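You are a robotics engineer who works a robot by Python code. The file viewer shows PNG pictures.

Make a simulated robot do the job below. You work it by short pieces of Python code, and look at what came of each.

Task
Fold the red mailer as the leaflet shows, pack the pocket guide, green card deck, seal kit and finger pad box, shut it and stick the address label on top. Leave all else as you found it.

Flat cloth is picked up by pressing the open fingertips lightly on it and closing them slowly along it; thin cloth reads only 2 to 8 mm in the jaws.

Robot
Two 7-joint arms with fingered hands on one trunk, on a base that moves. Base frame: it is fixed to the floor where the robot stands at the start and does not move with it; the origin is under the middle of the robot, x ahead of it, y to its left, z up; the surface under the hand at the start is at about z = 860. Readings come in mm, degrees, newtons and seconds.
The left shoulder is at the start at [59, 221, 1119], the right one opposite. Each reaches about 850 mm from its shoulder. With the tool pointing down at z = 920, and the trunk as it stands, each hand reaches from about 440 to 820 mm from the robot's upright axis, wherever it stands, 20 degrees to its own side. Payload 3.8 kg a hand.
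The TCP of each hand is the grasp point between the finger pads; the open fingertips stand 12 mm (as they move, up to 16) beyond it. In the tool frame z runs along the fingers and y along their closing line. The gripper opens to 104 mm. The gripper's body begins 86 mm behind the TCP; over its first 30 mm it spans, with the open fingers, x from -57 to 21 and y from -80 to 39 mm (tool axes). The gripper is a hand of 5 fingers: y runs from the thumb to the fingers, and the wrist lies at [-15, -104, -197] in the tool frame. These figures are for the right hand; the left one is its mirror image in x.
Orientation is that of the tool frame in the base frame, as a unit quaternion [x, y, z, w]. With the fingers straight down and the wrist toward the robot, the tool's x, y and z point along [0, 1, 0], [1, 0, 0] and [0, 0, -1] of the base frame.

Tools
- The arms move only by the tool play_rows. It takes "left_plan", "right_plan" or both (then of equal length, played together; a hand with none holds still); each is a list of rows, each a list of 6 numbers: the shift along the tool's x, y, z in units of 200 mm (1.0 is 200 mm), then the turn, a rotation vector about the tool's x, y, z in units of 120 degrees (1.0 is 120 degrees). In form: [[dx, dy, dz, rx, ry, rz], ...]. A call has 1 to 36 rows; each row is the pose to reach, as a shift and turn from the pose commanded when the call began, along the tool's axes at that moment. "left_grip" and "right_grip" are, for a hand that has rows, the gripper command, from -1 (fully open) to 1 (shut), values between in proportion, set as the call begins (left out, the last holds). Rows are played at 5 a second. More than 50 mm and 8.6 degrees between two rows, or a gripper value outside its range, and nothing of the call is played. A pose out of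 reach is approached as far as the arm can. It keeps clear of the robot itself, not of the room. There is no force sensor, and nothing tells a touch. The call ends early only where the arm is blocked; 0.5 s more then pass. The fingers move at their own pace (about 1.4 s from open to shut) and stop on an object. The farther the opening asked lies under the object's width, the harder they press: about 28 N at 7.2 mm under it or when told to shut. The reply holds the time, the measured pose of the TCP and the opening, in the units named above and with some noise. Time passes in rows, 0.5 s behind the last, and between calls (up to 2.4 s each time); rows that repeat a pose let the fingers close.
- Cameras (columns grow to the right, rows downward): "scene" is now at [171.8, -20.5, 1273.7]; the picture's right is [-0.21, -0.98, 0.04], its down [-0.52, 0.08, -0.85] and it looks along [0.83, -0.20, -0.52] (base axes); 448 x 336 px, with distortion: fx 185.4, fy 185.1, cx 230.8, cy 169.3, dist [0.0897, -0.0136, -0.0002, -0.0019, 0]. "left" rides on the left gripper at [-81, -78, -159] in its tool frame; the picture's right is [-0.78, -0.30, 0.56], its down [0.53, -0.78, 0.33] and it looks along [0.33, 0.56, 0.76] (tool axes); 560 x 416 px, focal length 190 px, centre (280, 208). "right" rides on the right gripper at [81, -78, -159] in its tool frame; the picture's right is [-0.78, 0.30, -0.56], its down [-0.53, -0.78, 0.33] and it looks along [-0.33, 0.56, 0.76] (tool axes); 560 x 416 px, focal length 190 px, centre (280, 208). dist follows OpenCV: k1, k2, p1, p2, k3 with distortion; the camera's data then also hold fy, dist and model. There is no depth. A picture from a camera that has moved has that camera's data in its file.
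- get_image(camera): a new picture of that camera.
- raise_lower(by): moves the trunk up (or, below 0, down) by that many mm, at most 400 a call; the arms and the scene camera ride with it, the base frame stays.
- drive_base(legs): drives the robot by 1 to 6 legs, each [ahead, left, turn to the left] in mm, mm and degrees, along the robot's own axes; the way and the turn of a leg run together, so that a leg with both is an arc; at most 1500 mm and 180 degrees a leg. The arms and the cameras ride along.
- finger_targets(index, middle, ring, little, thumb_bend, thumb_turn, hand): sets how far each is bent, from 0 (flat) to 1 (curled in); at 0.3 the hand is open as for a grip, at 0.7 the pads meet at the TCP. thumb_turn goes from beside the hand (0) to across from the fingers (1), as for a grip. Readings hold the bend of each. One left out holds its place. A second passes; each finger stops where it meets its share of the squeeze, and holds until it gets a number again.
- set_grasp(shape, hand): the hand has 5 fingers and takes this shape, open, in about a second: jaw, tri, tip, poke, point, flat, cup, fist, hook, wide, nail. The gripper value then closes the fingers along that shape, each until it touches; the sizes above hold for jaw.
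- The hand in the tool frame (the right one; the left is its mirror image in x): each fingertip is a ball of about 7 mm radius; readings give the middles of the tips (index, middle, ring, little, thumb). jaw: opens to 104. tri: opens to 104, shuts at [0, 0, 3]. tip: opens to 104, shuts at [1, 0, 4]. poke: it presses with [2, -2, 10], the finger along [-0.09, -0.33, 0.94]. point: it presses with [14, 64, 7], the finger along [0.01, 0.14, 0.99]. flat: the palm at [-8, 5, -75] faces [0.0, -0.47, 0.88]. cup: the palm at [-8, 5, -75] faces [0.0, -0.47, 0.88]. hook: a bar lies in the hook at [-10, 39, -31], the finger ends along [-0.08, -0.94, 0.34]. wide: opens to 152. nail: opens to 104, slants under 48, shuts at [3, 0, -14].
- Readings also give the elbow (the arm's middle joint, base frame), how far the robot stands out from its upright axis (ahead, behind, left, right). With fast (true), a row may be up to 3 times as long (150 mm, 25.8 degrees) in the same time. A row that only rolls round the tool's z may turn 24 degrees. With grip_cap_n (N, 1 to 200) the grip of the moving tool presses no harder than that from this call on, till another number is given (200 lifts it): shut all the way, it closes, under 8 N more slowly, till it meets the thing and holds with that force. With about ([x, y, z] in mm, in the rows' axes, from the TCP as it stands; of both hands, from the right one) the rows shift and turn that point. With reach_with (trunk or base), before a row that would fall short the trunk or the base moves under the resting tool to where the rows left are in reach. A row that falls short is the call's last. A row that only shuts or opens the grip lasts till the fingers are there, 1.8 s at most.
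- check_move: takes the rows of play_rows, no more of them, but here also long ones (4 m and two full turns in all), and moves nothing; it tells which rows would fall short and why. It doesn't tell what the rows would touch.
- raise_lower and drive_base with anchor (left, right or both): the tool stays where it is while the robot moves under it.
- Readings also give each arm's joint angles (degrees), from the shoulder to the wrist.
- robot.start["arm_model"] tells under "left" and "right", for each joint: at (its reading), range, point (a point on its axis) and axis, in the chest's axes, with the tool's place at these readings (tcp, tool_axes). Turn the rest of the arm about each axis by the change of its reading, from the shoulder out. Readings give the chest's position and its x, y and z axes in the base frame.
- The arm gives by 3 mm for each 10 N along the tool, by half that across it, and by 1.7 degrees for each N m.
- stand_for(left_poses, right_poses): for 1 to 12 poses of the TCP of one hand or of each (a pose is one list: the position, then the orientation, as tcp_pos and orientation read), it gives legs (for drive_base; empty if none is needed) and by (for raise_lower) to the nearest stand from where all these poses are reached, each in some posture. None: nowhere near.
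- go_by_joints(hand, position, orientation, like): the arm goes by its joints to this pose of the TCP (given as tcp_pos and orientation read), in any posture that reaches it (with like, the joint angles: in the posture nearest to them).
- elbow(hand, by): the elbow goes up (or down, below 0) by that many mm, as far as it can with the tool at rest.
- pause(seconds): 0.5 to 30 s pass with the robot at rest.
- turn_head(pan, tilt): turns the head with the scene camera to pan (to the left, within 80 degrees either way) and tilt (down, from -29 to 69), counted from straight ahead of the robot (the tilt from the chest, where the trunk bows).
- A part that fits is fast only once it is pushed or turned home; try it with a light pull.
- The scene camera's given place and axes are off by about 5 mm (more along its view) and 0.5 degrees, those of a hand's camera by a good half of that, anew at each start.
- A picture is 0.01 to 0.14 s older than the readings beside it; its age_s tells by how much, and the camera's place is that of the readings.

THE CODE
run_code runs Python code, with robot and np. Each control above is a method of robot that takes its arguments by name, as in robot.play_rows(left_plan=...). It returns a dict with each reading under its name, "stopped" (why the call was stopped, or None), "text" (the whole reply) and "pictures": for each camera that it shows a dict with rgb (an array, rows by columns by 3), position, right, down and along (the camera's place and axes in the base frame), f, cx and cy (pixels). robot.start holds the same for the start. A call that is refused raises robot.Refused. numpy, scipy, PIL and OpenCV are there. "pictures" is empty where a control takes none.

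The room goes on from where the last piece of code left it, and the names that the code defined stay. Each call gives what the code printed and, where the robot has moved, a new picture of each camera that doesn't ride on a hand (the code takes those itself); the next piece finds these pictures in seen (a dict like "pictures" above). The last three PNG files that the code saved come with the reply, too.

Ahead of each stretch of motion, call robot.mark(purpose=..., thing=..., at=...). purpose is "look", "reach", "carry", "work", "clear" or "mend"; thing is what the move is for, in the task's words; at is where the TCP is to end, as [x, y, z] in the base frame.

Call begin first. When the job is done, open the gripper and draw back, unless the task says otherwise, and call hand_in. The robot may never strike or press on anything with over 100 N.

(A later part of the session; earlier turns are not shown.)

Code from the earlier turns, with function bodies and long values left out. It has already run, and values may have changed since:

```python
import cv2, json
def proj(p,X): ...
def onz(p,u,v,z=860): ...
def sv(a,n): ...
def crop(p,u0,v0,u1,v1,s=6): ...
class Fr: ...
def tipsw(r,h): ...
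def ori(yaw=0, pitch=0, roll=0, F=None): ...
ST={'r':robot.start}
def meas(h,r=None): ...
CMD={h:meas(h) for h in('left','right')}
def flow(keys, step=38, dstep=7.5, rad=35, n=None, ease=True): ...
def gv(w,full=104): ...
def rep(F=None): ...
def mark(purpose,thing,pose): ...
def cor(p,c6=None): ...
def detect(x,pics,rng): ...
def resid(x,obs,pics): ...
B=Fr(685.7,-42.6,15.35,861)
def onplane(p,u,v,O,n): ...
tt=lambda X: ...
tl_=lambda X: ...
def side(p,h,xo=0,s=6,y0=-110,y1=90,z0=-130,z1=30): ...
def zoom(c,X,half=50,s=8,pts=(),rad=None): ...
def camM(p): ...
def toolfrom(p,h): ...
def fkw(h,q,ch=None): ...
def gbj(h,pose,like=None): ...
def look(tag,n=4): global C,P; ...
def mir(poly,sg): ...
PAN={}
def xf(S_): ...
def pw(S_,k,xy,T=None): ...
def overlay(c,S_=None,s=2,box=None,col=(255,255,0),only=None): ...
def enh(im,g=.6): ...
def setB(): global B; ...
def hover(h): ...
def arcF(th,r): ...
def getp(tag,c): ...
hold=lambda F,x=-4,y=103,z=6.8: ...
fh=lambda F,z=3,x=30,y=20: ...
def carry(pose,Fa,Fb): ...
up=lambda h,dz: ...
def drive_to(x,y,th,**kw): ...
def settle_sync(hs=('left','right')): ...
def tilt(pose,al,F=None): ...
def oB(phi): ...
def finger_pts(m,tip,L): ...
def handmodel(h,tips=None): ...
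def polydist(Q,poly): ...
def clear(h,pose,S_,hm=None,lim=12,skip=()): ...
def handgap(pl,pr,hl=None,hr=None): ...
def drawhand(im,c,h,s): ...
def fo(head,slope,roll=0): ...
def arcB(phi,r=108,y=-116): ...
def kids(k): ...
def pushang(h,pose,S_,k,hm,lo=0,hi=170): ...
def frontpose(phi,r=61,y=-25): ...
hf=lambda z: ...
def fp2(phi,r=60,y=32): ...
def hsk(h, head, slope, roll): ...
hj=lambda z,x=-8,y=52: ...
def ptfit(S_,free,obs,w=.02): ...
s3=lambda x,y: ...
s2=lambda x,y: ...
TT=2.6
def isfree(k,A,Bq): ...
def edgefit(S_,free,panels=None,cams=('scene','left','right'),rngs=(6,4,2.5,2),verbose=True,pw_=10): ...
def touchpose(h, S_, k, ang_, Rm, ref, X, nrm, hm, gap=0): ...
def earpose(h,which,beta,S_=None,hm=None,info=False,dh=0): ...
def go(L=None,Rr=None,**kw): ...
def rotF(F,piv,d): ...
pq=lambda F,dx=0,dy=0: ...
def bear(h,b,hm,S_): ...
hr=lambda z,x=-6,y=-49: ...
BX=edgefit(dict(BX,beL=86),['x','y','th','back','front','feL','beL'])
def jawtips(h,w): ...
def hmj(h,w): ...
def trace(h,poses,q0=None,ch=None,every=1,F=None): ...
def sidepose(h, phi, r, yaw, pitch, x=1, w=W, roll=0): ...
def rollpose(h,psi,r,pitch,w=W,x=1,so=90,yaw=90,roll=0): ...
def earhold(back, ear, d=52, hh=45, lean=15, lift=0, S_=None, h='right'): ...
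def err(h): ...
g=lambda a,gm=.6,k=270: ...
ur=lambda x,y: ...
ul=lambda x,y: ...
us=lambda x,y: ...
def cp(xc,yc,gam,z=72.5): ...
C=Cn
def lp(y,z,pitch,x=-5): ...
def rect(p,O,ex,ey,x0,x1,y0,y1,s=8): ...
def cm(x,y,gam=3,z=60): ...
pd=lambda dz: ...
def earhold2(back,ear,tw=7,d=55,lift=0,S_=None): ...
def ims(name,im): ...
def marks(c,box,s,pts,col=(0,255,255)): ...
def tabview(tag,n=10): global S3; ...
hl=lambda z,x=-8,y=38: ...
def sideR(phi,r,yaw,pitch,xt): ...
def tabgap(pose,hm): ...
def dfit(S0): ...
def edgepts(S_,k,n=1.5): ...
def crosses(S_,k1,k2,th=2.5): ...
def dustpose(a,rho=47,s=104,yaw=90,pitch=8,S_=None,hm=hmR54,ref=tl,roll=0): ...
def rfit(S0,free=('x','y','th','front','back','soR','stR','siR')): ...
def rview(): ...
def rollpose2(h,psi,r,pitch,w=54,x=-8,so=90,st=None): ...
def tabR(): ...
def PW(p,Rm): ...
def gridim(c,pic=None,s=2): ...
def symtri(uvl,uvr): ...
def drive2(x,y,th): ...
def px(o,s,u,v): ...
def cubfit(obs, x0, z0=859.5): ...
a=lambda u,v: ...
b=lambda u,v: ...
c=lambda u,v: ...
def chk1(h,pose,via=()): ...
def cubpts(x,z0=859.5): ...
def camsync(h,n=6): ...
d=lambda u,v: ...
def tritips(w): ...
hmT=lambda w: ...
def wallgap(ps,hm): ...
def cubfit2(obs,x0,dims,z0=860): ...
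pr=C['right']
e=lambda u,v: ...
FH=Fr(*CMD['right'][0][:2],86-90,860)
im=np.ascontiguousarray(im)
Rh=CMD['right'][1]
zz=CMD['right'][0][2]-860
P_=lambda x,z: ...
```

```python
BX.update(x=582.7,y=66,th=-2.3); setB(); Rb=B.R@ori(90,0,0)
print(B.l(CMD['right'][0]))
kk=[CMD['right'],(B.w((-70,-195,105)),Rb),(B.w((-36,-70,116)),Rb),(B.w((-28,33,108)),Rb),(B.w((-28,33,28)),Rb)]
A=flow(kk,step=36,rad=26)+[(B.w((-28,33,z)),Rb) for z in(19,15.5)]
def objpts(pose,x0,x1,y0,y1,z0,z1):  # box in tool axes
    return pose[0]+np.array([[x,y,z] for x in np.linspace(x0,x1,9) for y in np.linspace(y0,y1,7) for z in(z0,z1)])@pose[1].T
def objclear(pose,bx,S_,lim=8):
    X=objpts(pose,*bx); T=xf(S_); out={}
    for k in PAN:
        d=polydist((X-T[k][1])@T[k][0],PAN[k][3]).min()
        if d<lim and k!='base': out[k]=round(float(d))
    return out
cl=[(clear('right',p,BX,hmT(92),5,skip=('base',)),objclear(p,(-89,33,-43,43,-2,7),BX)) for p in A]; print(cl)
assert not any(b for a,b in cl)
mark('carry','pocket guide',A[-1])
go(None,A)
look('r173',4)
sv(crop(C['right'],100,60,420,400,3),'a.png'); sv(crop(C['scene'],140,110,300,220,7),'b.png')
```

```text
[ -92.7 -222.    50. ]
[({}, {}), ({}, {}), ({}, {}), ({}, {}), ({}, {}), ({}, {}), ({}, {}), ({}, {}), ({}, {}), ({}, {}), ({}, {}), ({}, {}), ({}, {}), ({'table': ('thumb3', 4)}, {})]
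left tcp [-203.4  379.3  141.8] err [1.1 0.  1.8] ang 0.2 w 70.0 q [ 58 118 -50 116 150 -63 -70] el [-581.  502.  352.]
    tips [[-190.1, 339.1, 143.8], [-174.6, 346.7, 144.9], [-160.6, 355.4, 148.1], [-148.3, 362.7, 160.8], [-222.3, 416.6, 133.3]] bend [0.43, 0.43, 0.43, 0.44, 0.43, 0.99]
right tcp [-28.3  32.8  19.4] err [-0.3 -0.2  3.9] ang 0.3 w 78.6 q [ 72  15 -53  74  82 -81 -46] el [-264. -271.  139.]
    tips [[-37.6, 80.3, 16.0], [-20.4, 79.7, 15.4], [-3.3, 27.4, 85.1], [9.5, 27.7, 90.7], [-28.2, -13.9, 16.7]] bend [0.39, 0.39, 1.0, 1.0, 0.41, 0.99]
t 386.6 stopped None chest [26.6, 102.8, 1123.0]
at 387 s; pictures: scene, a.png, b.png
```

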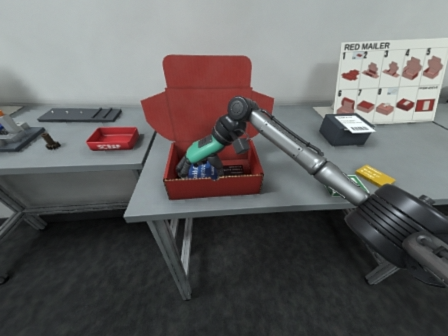

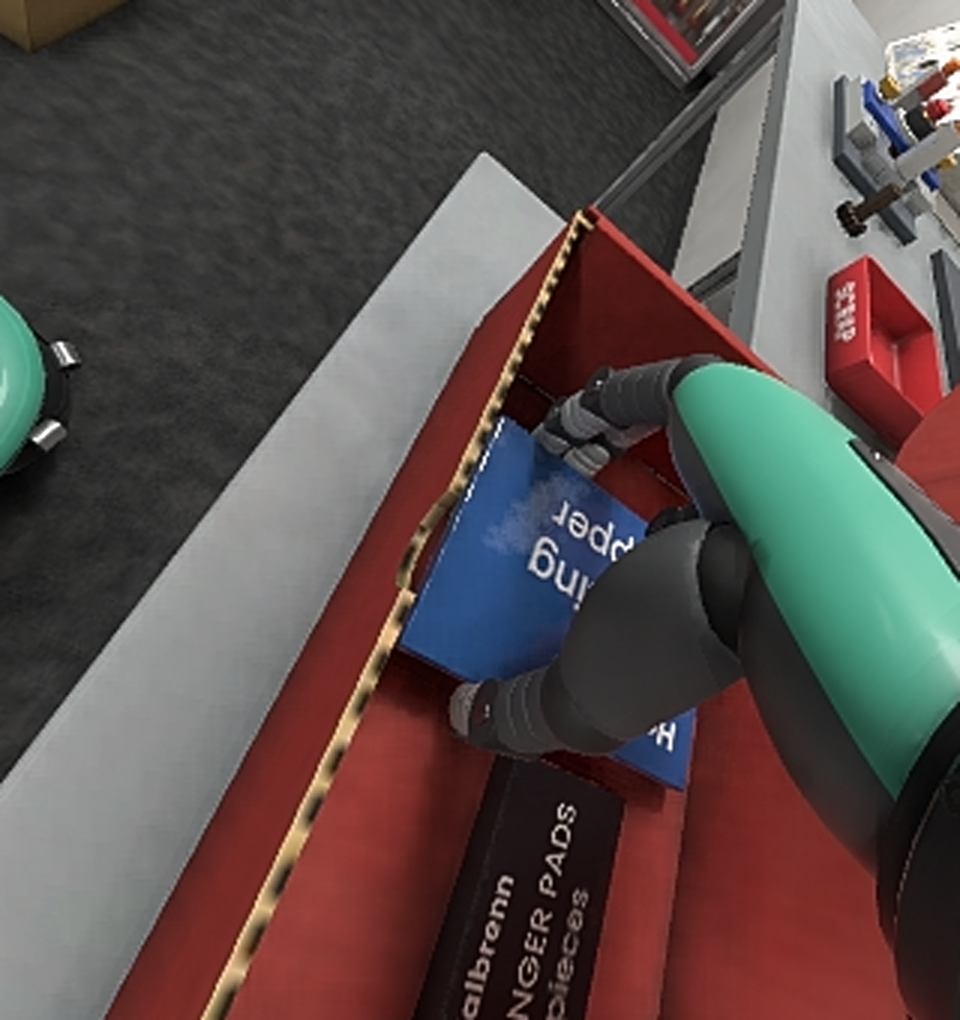

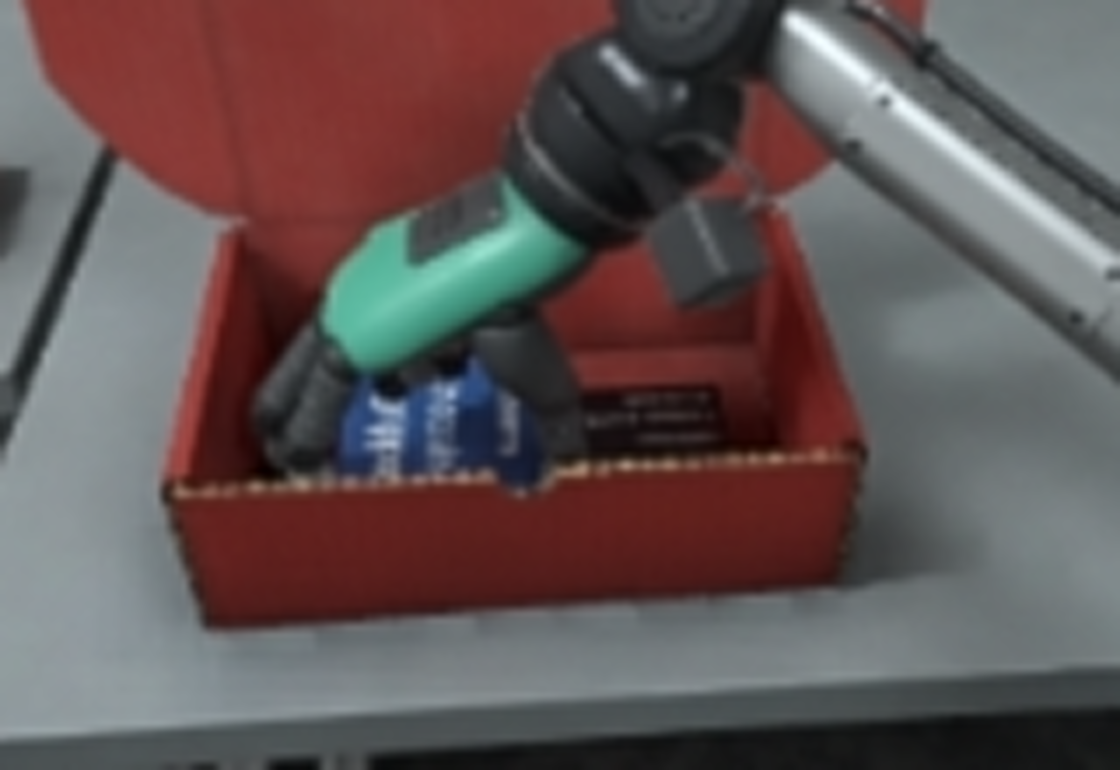

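```python
sA=getp('r157','scene'); f_=lambda u,v:px((285,255),8,u,v)
r72=getp('r172','right'); r71=getp('r171','right'); r70=getp('r170','right'); s72=getp('r172','scene'); s70=getp('r170','scene')
h_=lambda u,v:px((240,120),8,u,v); i_=lambda u,v:px((130,50),4,u,v)
oD=[(sA,f_(108,168),(1,1,1),1),(sA,f_(555,268),(1,-1,1),1),(sA,f_(150,552),(-1,1,1),1),(sA,f_(133,570),(-1,1,0),1),
    (r72,e(357,860),(-1,1,1),1),(r72,e(532,925),(1,1,1),1),(r72,e(343,848),(-1,1,0),1),(r70,e(357,868),(-1,1,1),1),(r70,e(570,950),(1,1,1),1),(r70,e(335,855),(-1,1,0),1),
    (s72,h_(925,440),(1,-1,1),1),(s72,h_(1034,578),(-1,-1,1),1),(s72,h_(745,583),(-1,1,1),1),(s72,h_(735,610),(-1,1,0),1)]
DK=cubfit(oD,[503,-295,-4,70,92,19],z0=859.7)
oK=[(sA,f_(596,172),(1,1,1),1),(sA,f_(773,88),(1,-1,1),1),(sA,f_(1172,512),(-1,-1,1),1),(sA,f_(972,628),(-1,1,1),1),(sA,f_(580,188),(1,1,0),1),(sA,f_(942,632),(-1,1,0),1),
    (s70,i_(903,482),(1,1,1),1),(s70,i_(947,458),(1,-1,1),1),(s70,i_(1063,520),(-1,-1,1),1),(s70,i_(1020,550),(-1,1,1),1),(s70,i_(901,493),(1,1,0),1),(s70,i_(1013,558),(-1,1,0),1)]
KT=cubfit(oK,[525,-408,40,100,45,12],z0=859.7)
sv(marks('scene',(300,140,420,220),10,np.vstack([cubpts(DK,859.7),cubpts(KT,859.7)])),'a.png')
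pl=getp('r155','left'); im=crop(pl,220,0,310,80,12).copy()
for u,v in (proj(pl,np.vstack([cubpts(DK,859.7),cubpts(KT,859.7)]))-[220,0]+.5)*12: cv2.circle(im,(int(u),int(v)),2,(0,255,255),-1)
sv(im,'b.png')
```

```text
[ 497.3 -292.1   -5.9   65.8   92.1   15.8] res 0.65 0.32
[ 523.7 -404.1   24.5   79.6   54.4    9.8] res 0.88 0.27
at 387 s; pictures: a.png, b.png
```

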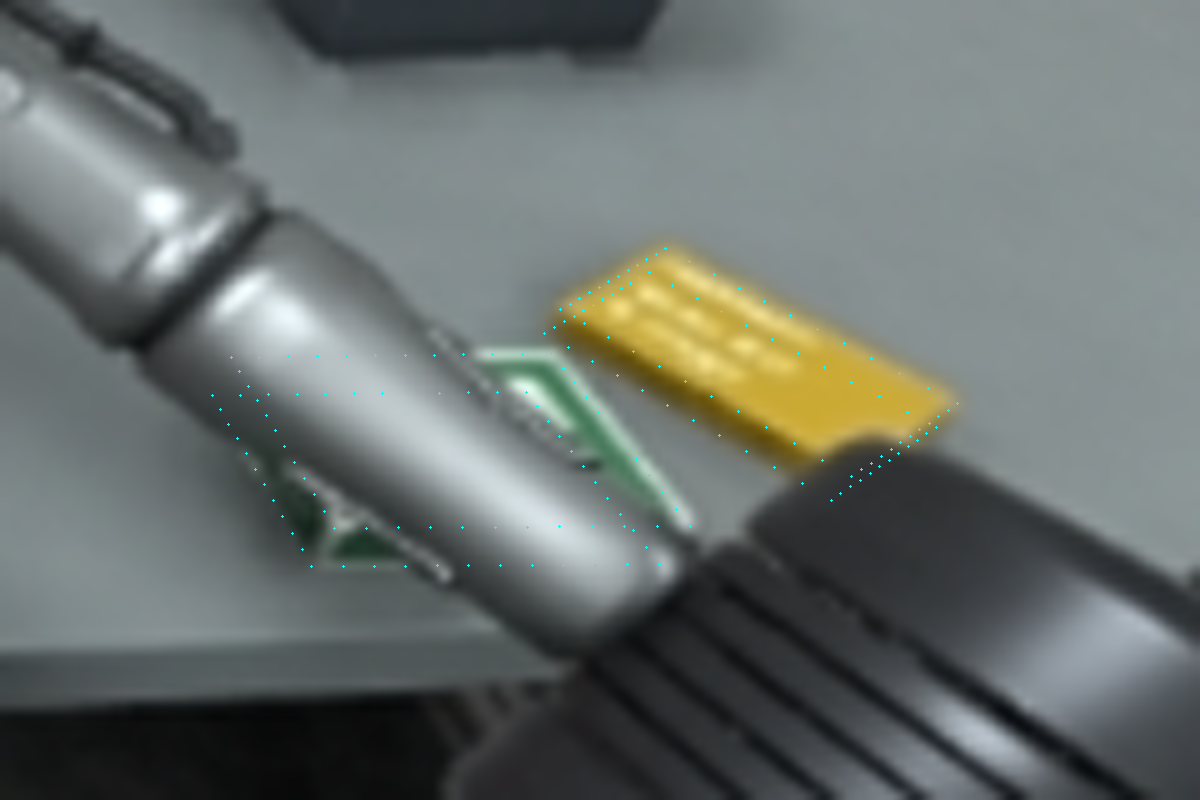

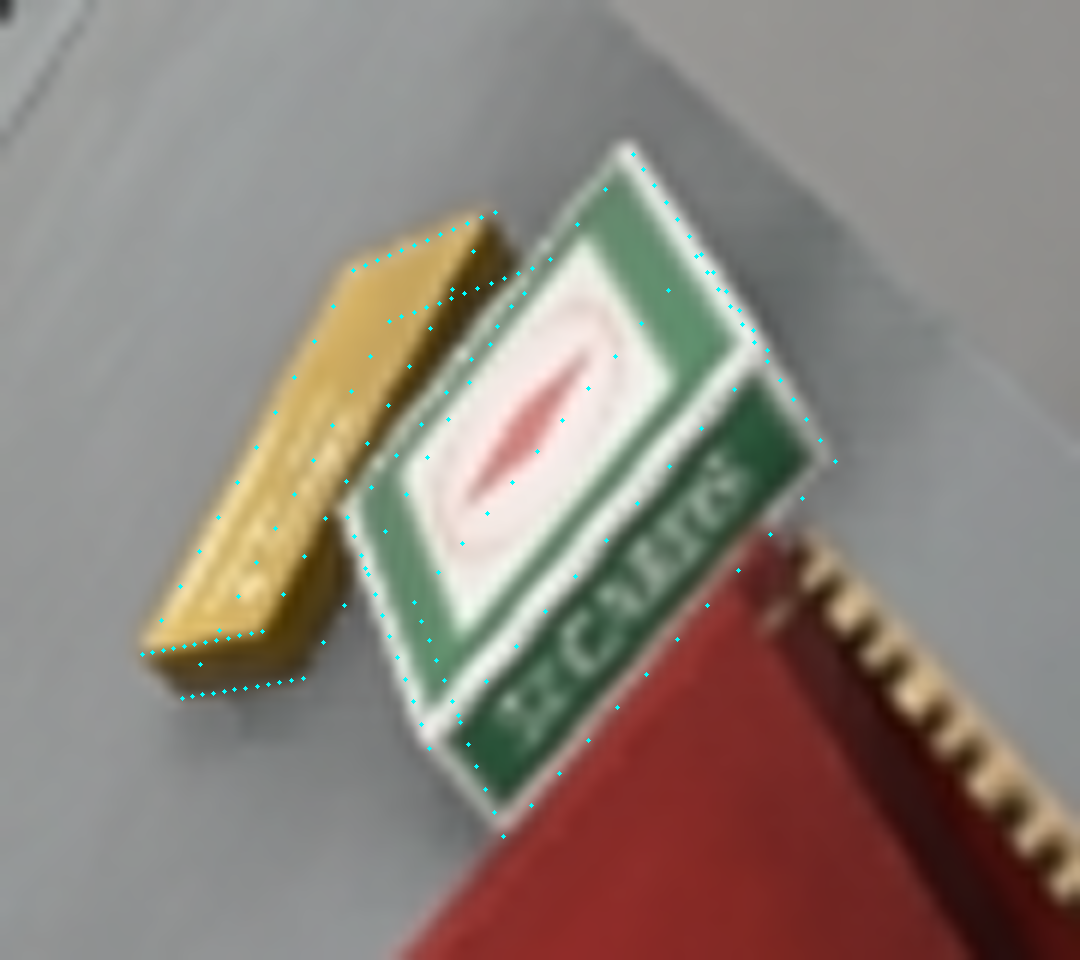

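```python
lo=(B.w((-28,33,13)),Rb)
mark('clear','pocket guide',(B.w((-28,30,108)),Rb))
FD=Fr(497.6,-292.6,-5.9,860); Rd=ori(-5.9,0,0)
hov=(FD.w((1,0,42)),Rd)
A0=[lo,lo,(B.w((-28,32,24)),Rb),(B.w((-28,31,55)),Rb)]
A=flow([A0[-1],(B.w((-30,26,112)),Rb),(B.w((-48,-110,120)),ori(62,3,0)),(FD.w((0,45,105)),ori(6,2,0)),hov],step=44,dstep=8,rad=32)
cl=[clear('right',p,BX,hmT(91),5) for p in A0[2:]+A]; print(cl); assert not any(cl)
go(None,A0+A[:2],rg=gv(91),quiet=True)
mark('reach','green card deck',hov)
go(None,A[2:],rg=gv(86),quiet=True); rep(FD)
look('r174',4)
sv(marks('right',(120,100,370,370),4,np.vstack([cubpts(DK,859.7),cubpts(KT,859.7)])),'a.png'); sv(crop(C['scene'],140,90,420,230,5),'b.png')
```

```text
[{}, {}, {}, {}, {}, {}, {}, {}, {}, {}, {}, {}, {}, {}, {}, {}, {}]
left tcp [-179.1  731.2  142. ] err [1. 0. 2.] ang 0.2 w 70.0 q [ 58 118 -50 116 150 -63 -70] el [-564.  830.  352.]
    tips [[-163.4, 691.9, 144.0], [-148.3, 700.4, 145.1], [-134.9, 709.9, 148.3], [-123.1, 718.0, 161.0], [-200.4, 767.2, 133.5]] bend [0.43, 0.43, 0.43, 0.44, 0.43, 0.99]
right tcp [ 0.2 -1.1 43.2] err [-0.8 -1.1  1.2] ang 0.6 w 86.2 q [ 41  81 -29 114  64 -63  34] el [-401. -159.  218.]
    tips [[50.4, 8.1, 39.7], [50.2, -9.9, 39.3], [-5.8, -26.4, 98.2], [-7.2, -38.1, 105.0], [-50.7, -1.8, 39.6]] bend [0.37, 0.37, 0.95, 0.96, 0.37, 0.98]
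t 391.3 stopped None chest [26.2, 102.2, 1123.4]
at 391 s; pictures: scene, a.png, b.png
```

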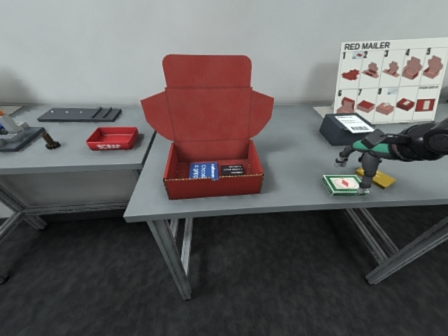

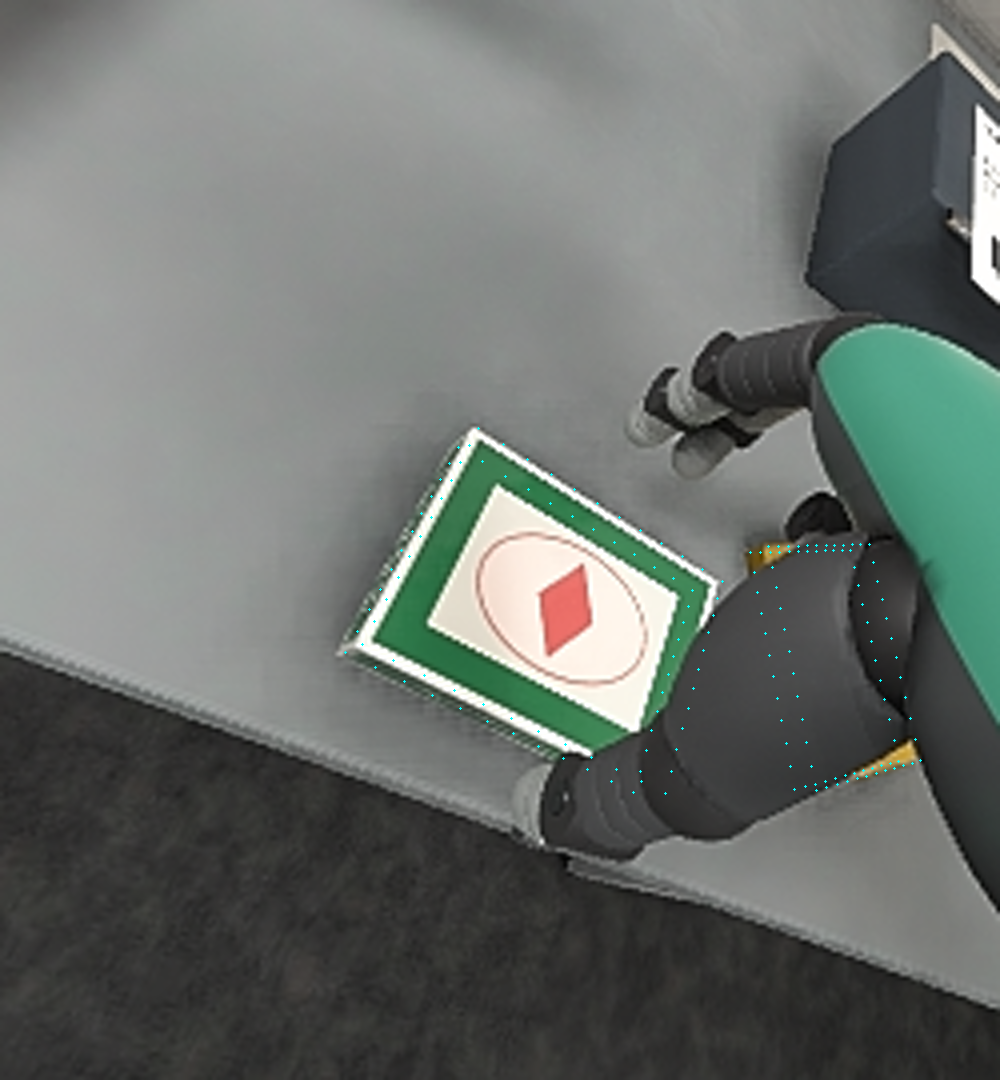

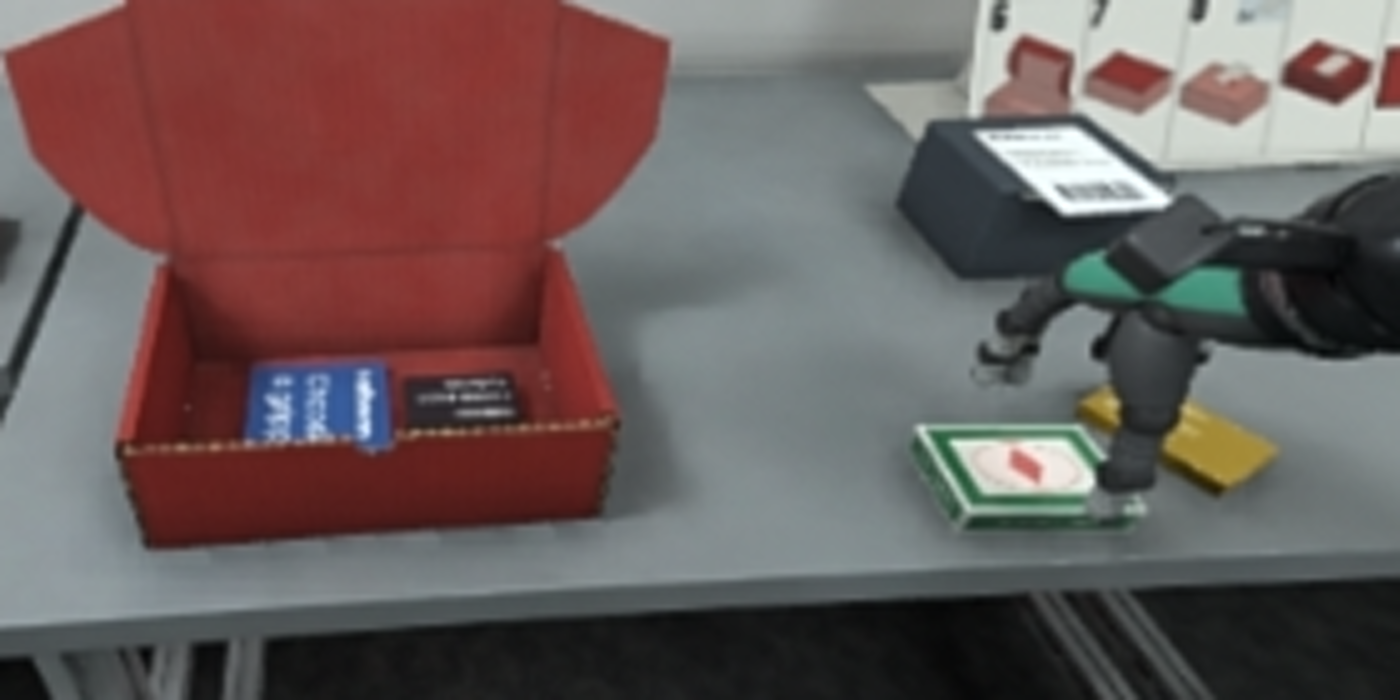

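```python
gp=(FD.w((1.5,0,12.5)),Rd)
mark('reach','green card deck',gp)
go(None,[(FD.w((1.5,0,z)),Rd) for z in(28,17,12.5)],quiet=True)
go(None,[gp],rg=1,grip_cap_n=18,quiet=True); print(FD.l(tipsw(ST['r'],'right')).round(1).tolist(),ST['r']['right_grip_width'],(meas('right')[0]-gp[0]).round(1))
zg=meas('right')[0][2]-859.7
pl_=(B.w((6,33,zg+7.5)),Rb)
A=flow([gp,(FD.w((2,6,70)),Rd),(FD.w((10,70,118)),ori(14,0,0)),(B.w((-22,-95,124)),ori(62,0,0)),(B.w((4,32,112)),Rb),(B.w((6,33,34)),Rb)],step=42,dstep=8,rad=30)+[(B.w((6,33,zg+11)),Rb),pl_]
cl=[(clear('right',p,BX,hmT(72),6,skip=('base',)),objclear(p,(-47,47,-36,36,-4,14),BX)) for p in A[2:]]; print(cl); assert not any(a or b for a,b in cl)
mark('carry','green card deck',pl_)
go(None,A[:3],quiet=True); w=ST['r']['right_grip_width']; print(w); assert 58<w<70
go(None,A[3:])
look('r175',4)
sv(crop(C['right'],100,60,420,400,3),'a.png'); sv(crop(C['scene'],140,90,420,230,5),'b.png')
```

```text
[[37.3, 7.6, 11.4], [40.2, -10.8, 10.5], [-3.1, -26.4, 69.6], [-4.4, -38.1, 76.5], [-40.4, -1.6, 11.9]] 63.8 [ 1.3 -1.3  2.1]
[({}, {}), ({}, {}), ({}, {}), ({}, {}), ({}, {}), ({}, {}), ({}, {}), ({}, {}), ({}, {}), ({}, {}), ({}, {}), ({}, {}), ({}, {}), ({}, {}), ({}, {}), ({}, {})]
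58.7
left tcp [-203.4  379.3  142. ] err [1.1 0.  2. ] ang 0.2 w 70.0 q [ 58 118 -50 116 150 -63 -70] el [-581.  502.  352.]
    tips [[-190.1, 339.1, 144.0], [-174.6, 346.7, 145.1], [-160.6, 355.4, 148.3], [-148.3, 362.7, 161.0], [-222.3, 416.6, 133.5]] bend [0.43, 0.43, 0.43, 0.44, 0.43, 0.99]
right tcp [ 3.8 33.  27.4] err [-2.2 -0.   5. ] ang 0.2 w 58.7 q [ 76  10 -52  63  82 -82 -51] el [-252. -246.  156.]
    tips [[-4.8, 67.4, 24.2], [11.4, 66.7, 23.3], [29.0, 29.4, 92.4], [40.4, 27.2, 97.2], [1.6, -7.9, 24.4]] bend [0.49, 0.49, 1.0, 1.0, 0.46, 0.99]
t 398.4 stopped None chest [26.7, 101.5, 1124.0]
at 398 s; pictures: scene, a.png, b.png
```

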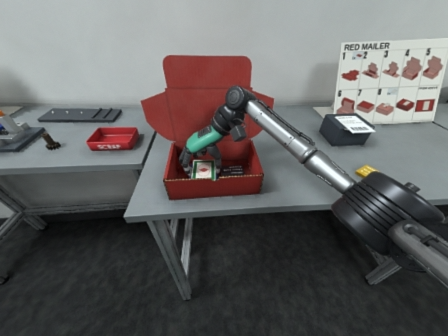

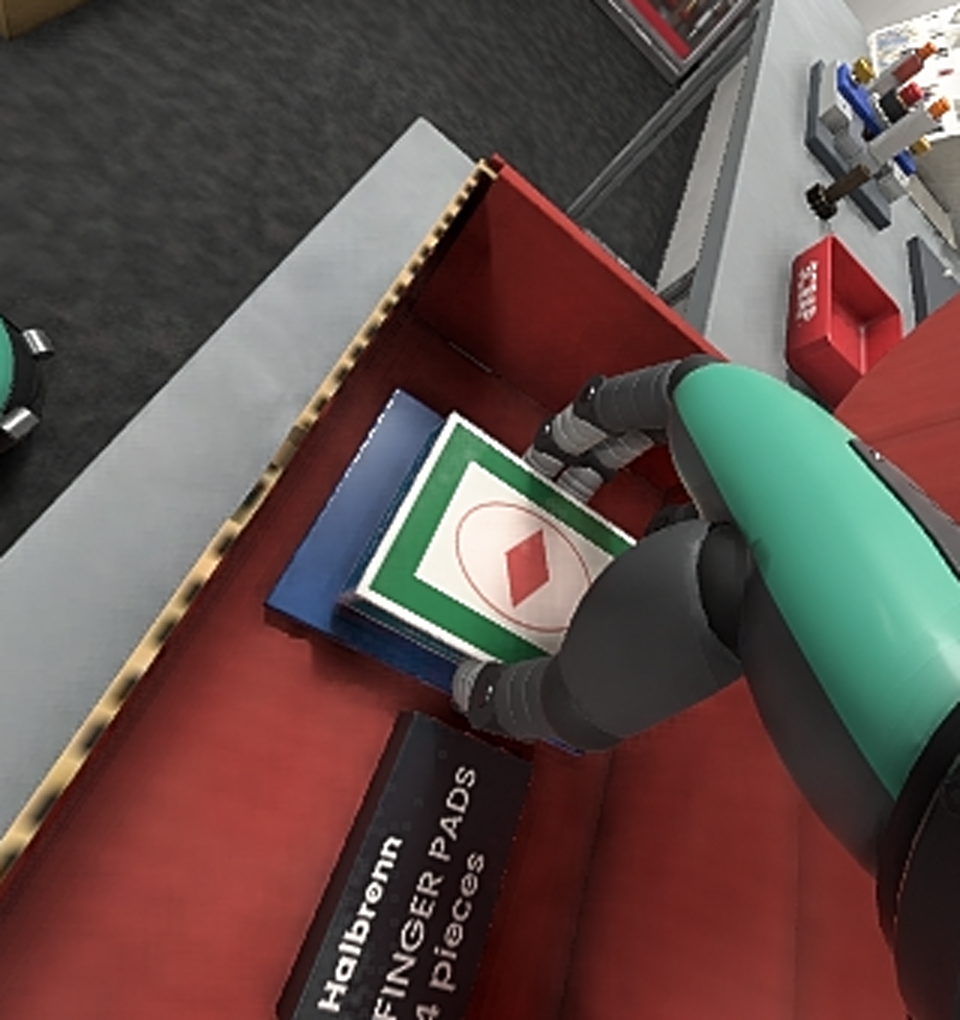

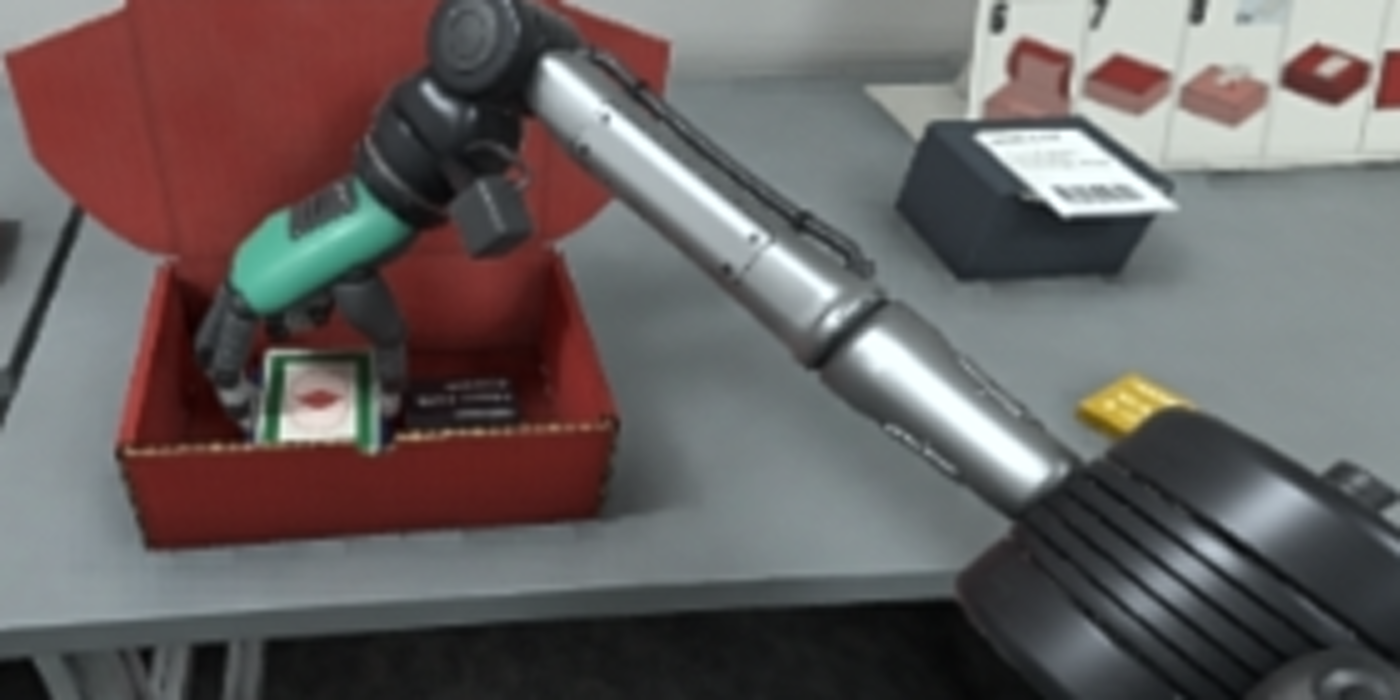

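```python
lo=(B.w((7,33,19)),Rb)
mark('clear','green card deck',(B.w((4,30,112)),Rb))
FK=Fr(524,-404.5,24.5,860); Rk=ori(24.5,0,0)
hov=(FK.w((0.5,0,36)),Rk)
A0=[lo,lo,(B.w((7,33,30)),Rb),(B.w((6,32,62)),Rb)]
A=flow([A0[-1],(B.w((2,28,114)),Rb),(B.w((-25,-120,122)),ori(68,3,0)),(FK.w((15,45,100)),ori(30,2,0)),hov],step=46,dstep=8,rad=32)
cl=[clear('right',p,BX,hmT(84),5) for p in A0[2:]+A]; print(cl); assert not any(cl)
go(None,A0+A[:2],rg=gv(80),quiet=True)
mark('reach','seal kit',hov)
go(None,A[2:],rg=gv(96),quiet=True); rep(FK)
look('r176',4)
sv(marks('right',(120,100,370,370),4,cubpts(KT,859.7)),'a.png'); sv(crop(C['scene'],140,90,420,230,5),'b.png')
```

```text
[{}, {}, {}, {}, {}, {}, {}, {}, {}, {}, {}, {}, {}, {}, {}, {}, {}]
left tcp [238.2 832.1 140.9] err [ 1.2 -2.4  0.9] ang 0.2 w 70.0 q [ 58 118 -50 116 150 -63 -70] el [ -44. 1114.  352.]
    tips [[231.9, 790.3, 142.9], [249.2, 790.0, 144.0], [265.6, 791.4, 147.2], [279.9, 792.5, 159.9], [238.1, 874.0, 132.4]] bend [0.43, 0.43, 0.43, 0.44, 0.43, 0.99]
right tcp [ 0.  -0.7 38.3] err [-0.5 -0.7  2.3] ang 0.6 w 96.1 q [ 46  69 -22  79  91 -70 -33] el [-365.  176.  181.]
    tips [[55.1, 8.8, 34.7], [55.0, -9.2, 33.9], [-7.7, -26.2, 93.4], [-9.0, -37.9, 99.6], [-56.2, -0.8, 34.8]] bend [0.32, 0.33, 0.95, 0.96, 0.33, 0.98]
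t 403.3 stopped None chest [26.9, 101.2, 1123.8]
at 403 s; pictures: scene, a.png, b.png
```

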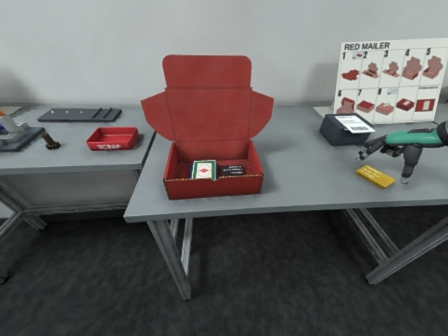

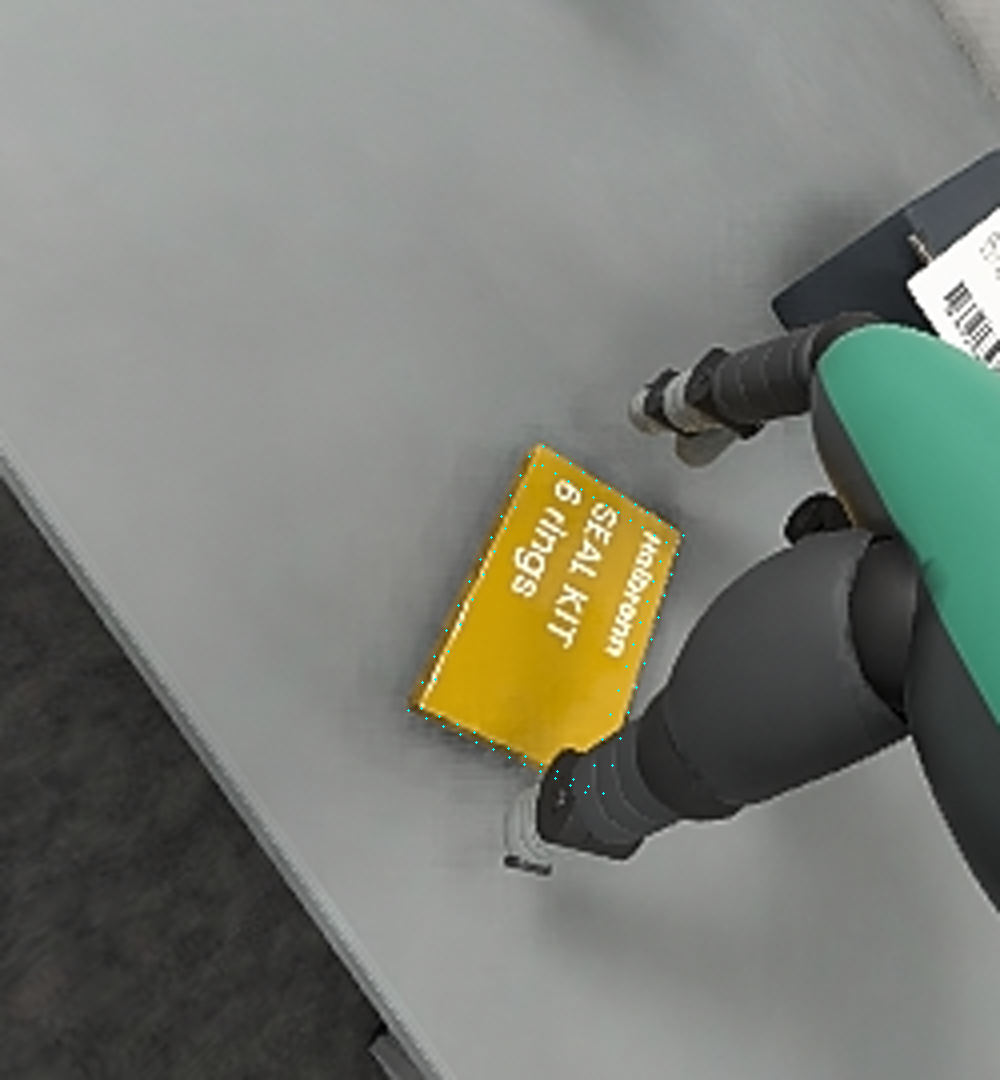

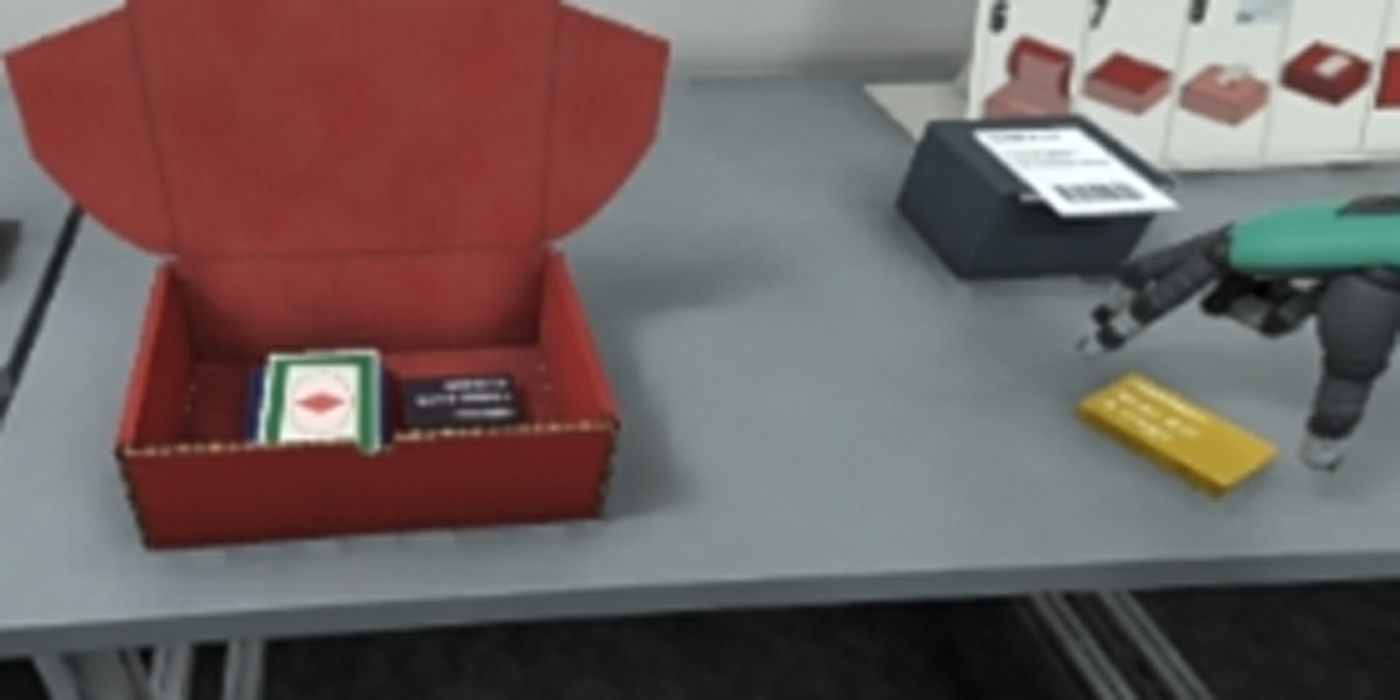

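```python
gp=(FK.w((1.5,0.5,10)),Rk)
mark('reach','seal kit',gp)
go(None,[(FK.w((1.5,0.5,z)),Rk) for z in(23,14,10)],quiet=True)
go(None,[gp],rg=1,grip_cap_n=12,quiet=True); print(FK.l(tipsw(ST['r'],'right')).round(1).tolist(),ST['r']['right_grip_width'],(meas('right')[0]-gp[0]).round(1))
pl_=(B.w((6,33,32)),Rb)
A=flow([gp,(FK.w((2,4,60)),Rk),(FK.w((25,75,116)),ori(34,0,0)),(B.w((-18,-110,124)),ori(68,0,0)),(B.w((4,32,114)),Rb),(B.w((6,33,46)),Rb)],step=44,dstep=8,rad=30)+[(B.w((6,33,36)),Rb),pl_]
cl=[(clear('right',p,BX,hmT(86),5,skip=('base',)),objclear(p,(-28,28,-43,43,-2,12),BX)) for p in A[2:]]; print(cl); assert not any(a or b for a,b in cl)
mark('carry','seal kit',pl_)
go(None,[gp,(gp[0]+[0,0,5],Rk)]+A[:2],quiet=True); w=ST['r']['right_grip_width']; print(w); assert 72<w<84
go(None,A[2:])
look('r177',4)
sv(crop(C['right'],100,60,420,400,3),'a.png'); sv(crop(C['scene'],140,90,420,230,5),'b.png')
```

```text
[[50.8, 10.0, 6.7], [47.7, -7.4, 8.6], [-6.4, -24.5, 72.6], [-6.4, -35.0, 78.4], [-41.2, 2.1, 9.8]] 79.7 [-1.1  0.4  2.3]
[({}, {}), ({}, {}), ({}, {}), ({}, {}), ({}, {}), ({}, {}), ({}, {}), ({}, {}), ({}, {}), ({}, {}), ({}, {}), ({}, {}), ({}, {}), ({}, {}), ({}, {}), ({}, {})]
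80.3
left tcp [-203.4  378.6  141.3] err [ 1.1 -0.6  1.3] ang 0.2 w 70.0 q [ 58 118 -50 116 150 -63 -70] el [-581.  502.  352.]
    tips [[-190.1, 338.4, 143.3], [-174.5, 346.0, 144.4], [-160.6, 354.7, 147.6], [-148.3, 362.0, 160.3], [-222.3, 415.9, 132.8]] bend [0.43, 0.43, 0.43, 0.44, 0.43, 0.99]
right tcp [ 4.1 33.6 38. ] err [-1.9  0.6  6. ] ang 0.7 w 80.2 q [ 76  10 -50  63  80 -83 -51] el [-254. -243.  158.]
    tips [[-3.8, 83.1, 32.3], [13.1, 80.5, 34.6], [28.1, 27.8, 104.0], [40.3, 27.2, 109.2], [4.1, -8.0, 34.5]] bend [0.35, 0.39, 1.0, 1.0, 0.43, 0.99]
t 410.8 stopped None chest [26.2, 101.6, 1123.8]
at 411 s; pictures: scene, a.png, b.png
```

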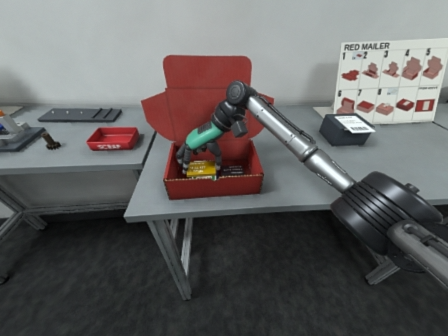

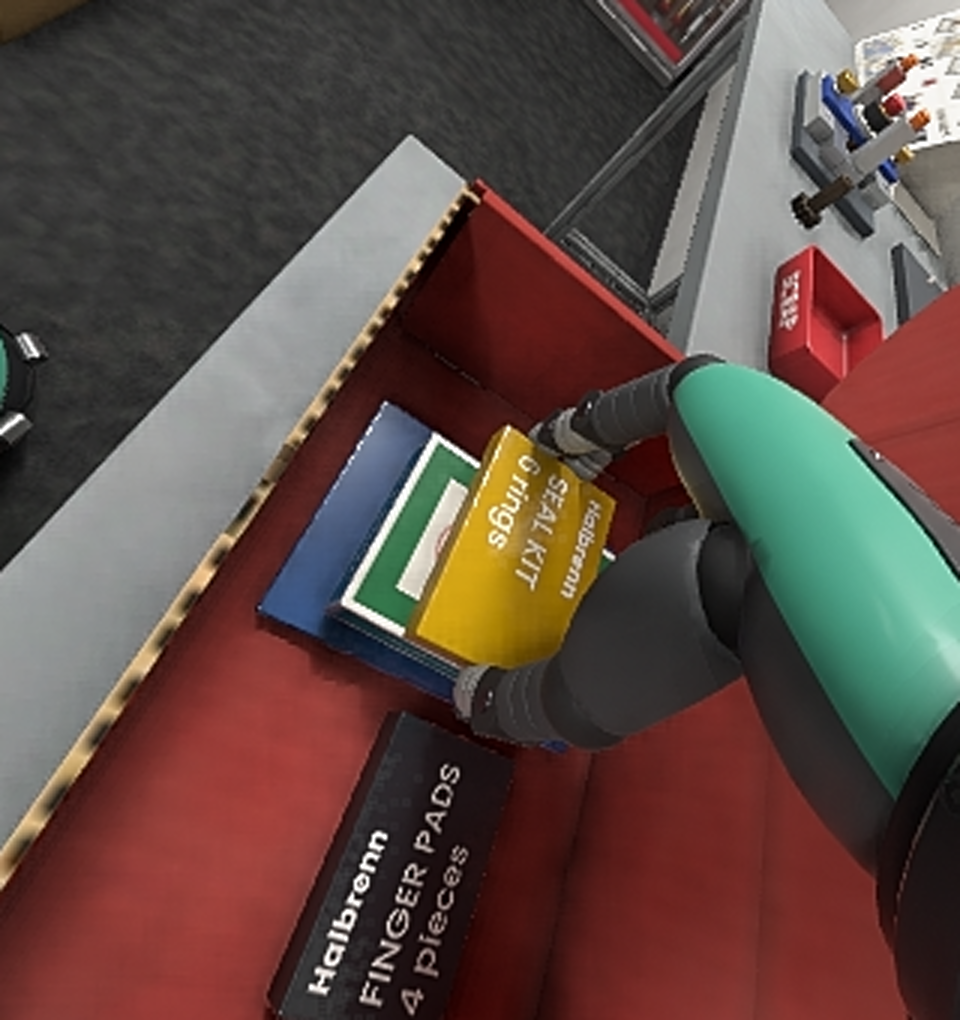

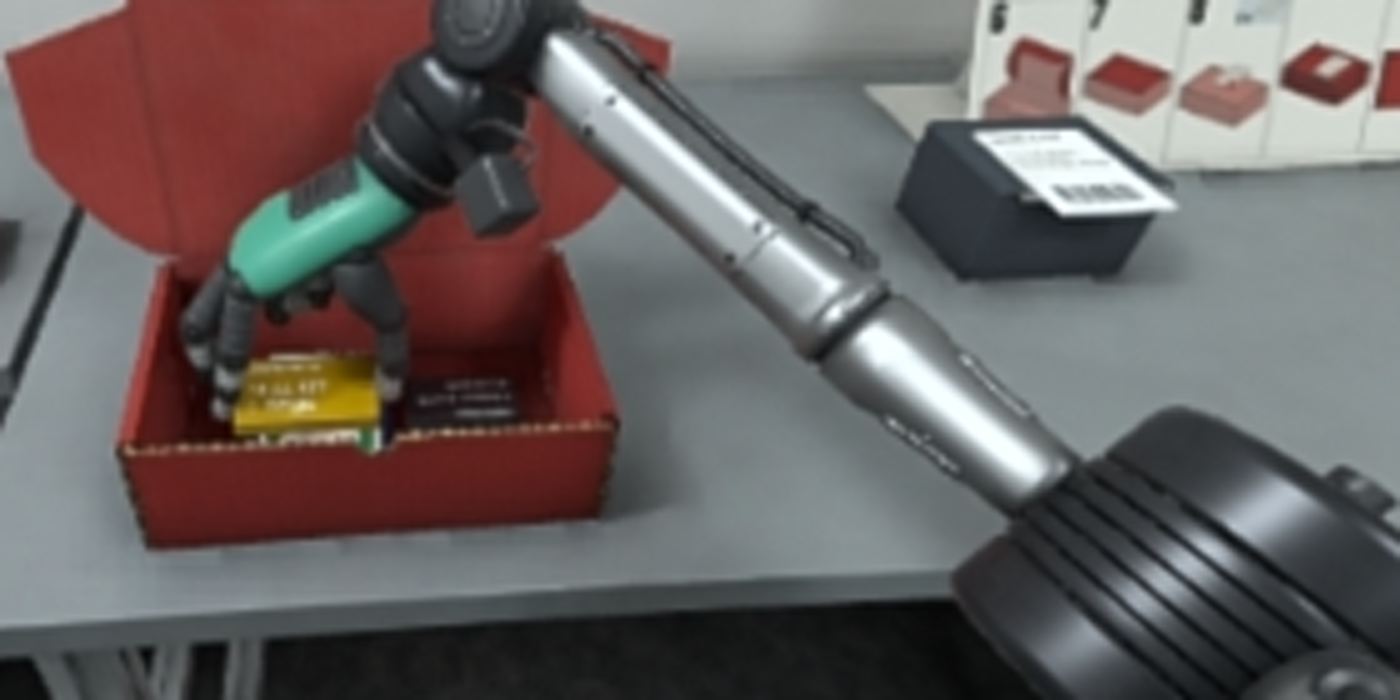

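```python
import inspect
for k in ['base','front','back','lid','tuck','duR','duL','soR','stR','siR','feR','beR']: print(k,PAN[k])
print(TT)
look('k0')
sv(g(C['scene']['rgb'],1) if False else crop(C['scene'],0,0,448,336,2),'a.png'); sv(crop(C['right'],0,0,560,416,2),'b.png'); sv(crop(C['left'],0,0,560,416,2),'c.png')
```

```text
base (None, None, None, [(-76.5, -120.5), (-76.5, 120.5), (76.5, 120.5), (76.5, -120.5)])
front ('base', (-76.5, 0), (0, 1, 0), [(-76.5, 117.5), (-151.5, 117.5), (-151.5, 11), (-144, 8), (-141, 0), (-144, -8), (-151.5, -11), (-151.5, -117.5), (-76.5, -117.5)])
back ('base', (76.5, 0), (0, -1, 0), [(76.5, 117.5), (151.5, 117.5), (151.5, -117.5), (76.5, -117.5)])
lid ('back', (151.5, 0), (0, -1, 0), [(151.5, 109.5), (300.3, 109.5), (300.3, -109.5), (151.5, -109.5)])
tuck ('lid', (300.3, 0), (0, -1, 0), [(300.3, 106), (348, 104.5), (363, 99), (369.5, 85), (369.5, -85), (363, -99), (348, -104.5), (300.3, -106)])
duR ('lid', (0, -109.5), (-1, 0, 0), [(153, -109.5), (157, -125), (168, -141), (190, -159), (217, -175), (271, -175), (294.5, -109.5)])
duL ('lid', (0, 109.5), (1, 0, 0), [(153, 109.5), (157, 125), (168, 141), (190, 159), (217, 175), (271, 175), (294.5, 109.5)])
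soR ('base', (0, -120.5), (-1, 0, 0), [(-77.5, -120.5), (-77.5, -196), (77.5, -196), (77.5, -120.5)])
stR ('soR', (0, -196), (-1, 0, 0), [(-73.7, -196), (-73.5, -203.5), (73.5, -203.5), (73.7, -196)])
siR ('stR', (0, -203.5), (-1, 0, 0), [(-73.5, -203.5), (-70.8, -275.8), (70.8, -275.8), (73.5, -203.5)])
feR ('front', (0, -117.5), (-1, 0, 0), [(-79, -117.5), (-79.5, -187), (-82, -189.8), (-133, -189.8), (-146, -166), (-149.3, -117.5)])
beR ('back', (0, -117.5), (-1, 0, 0), [(79, -117.5), (79.5, -187), (82, -189.8), (133, -189.8), (146, -166), (149.3, -117.5)])
2.6
at 411 s; pictures: a.png, b.png, c.png
```

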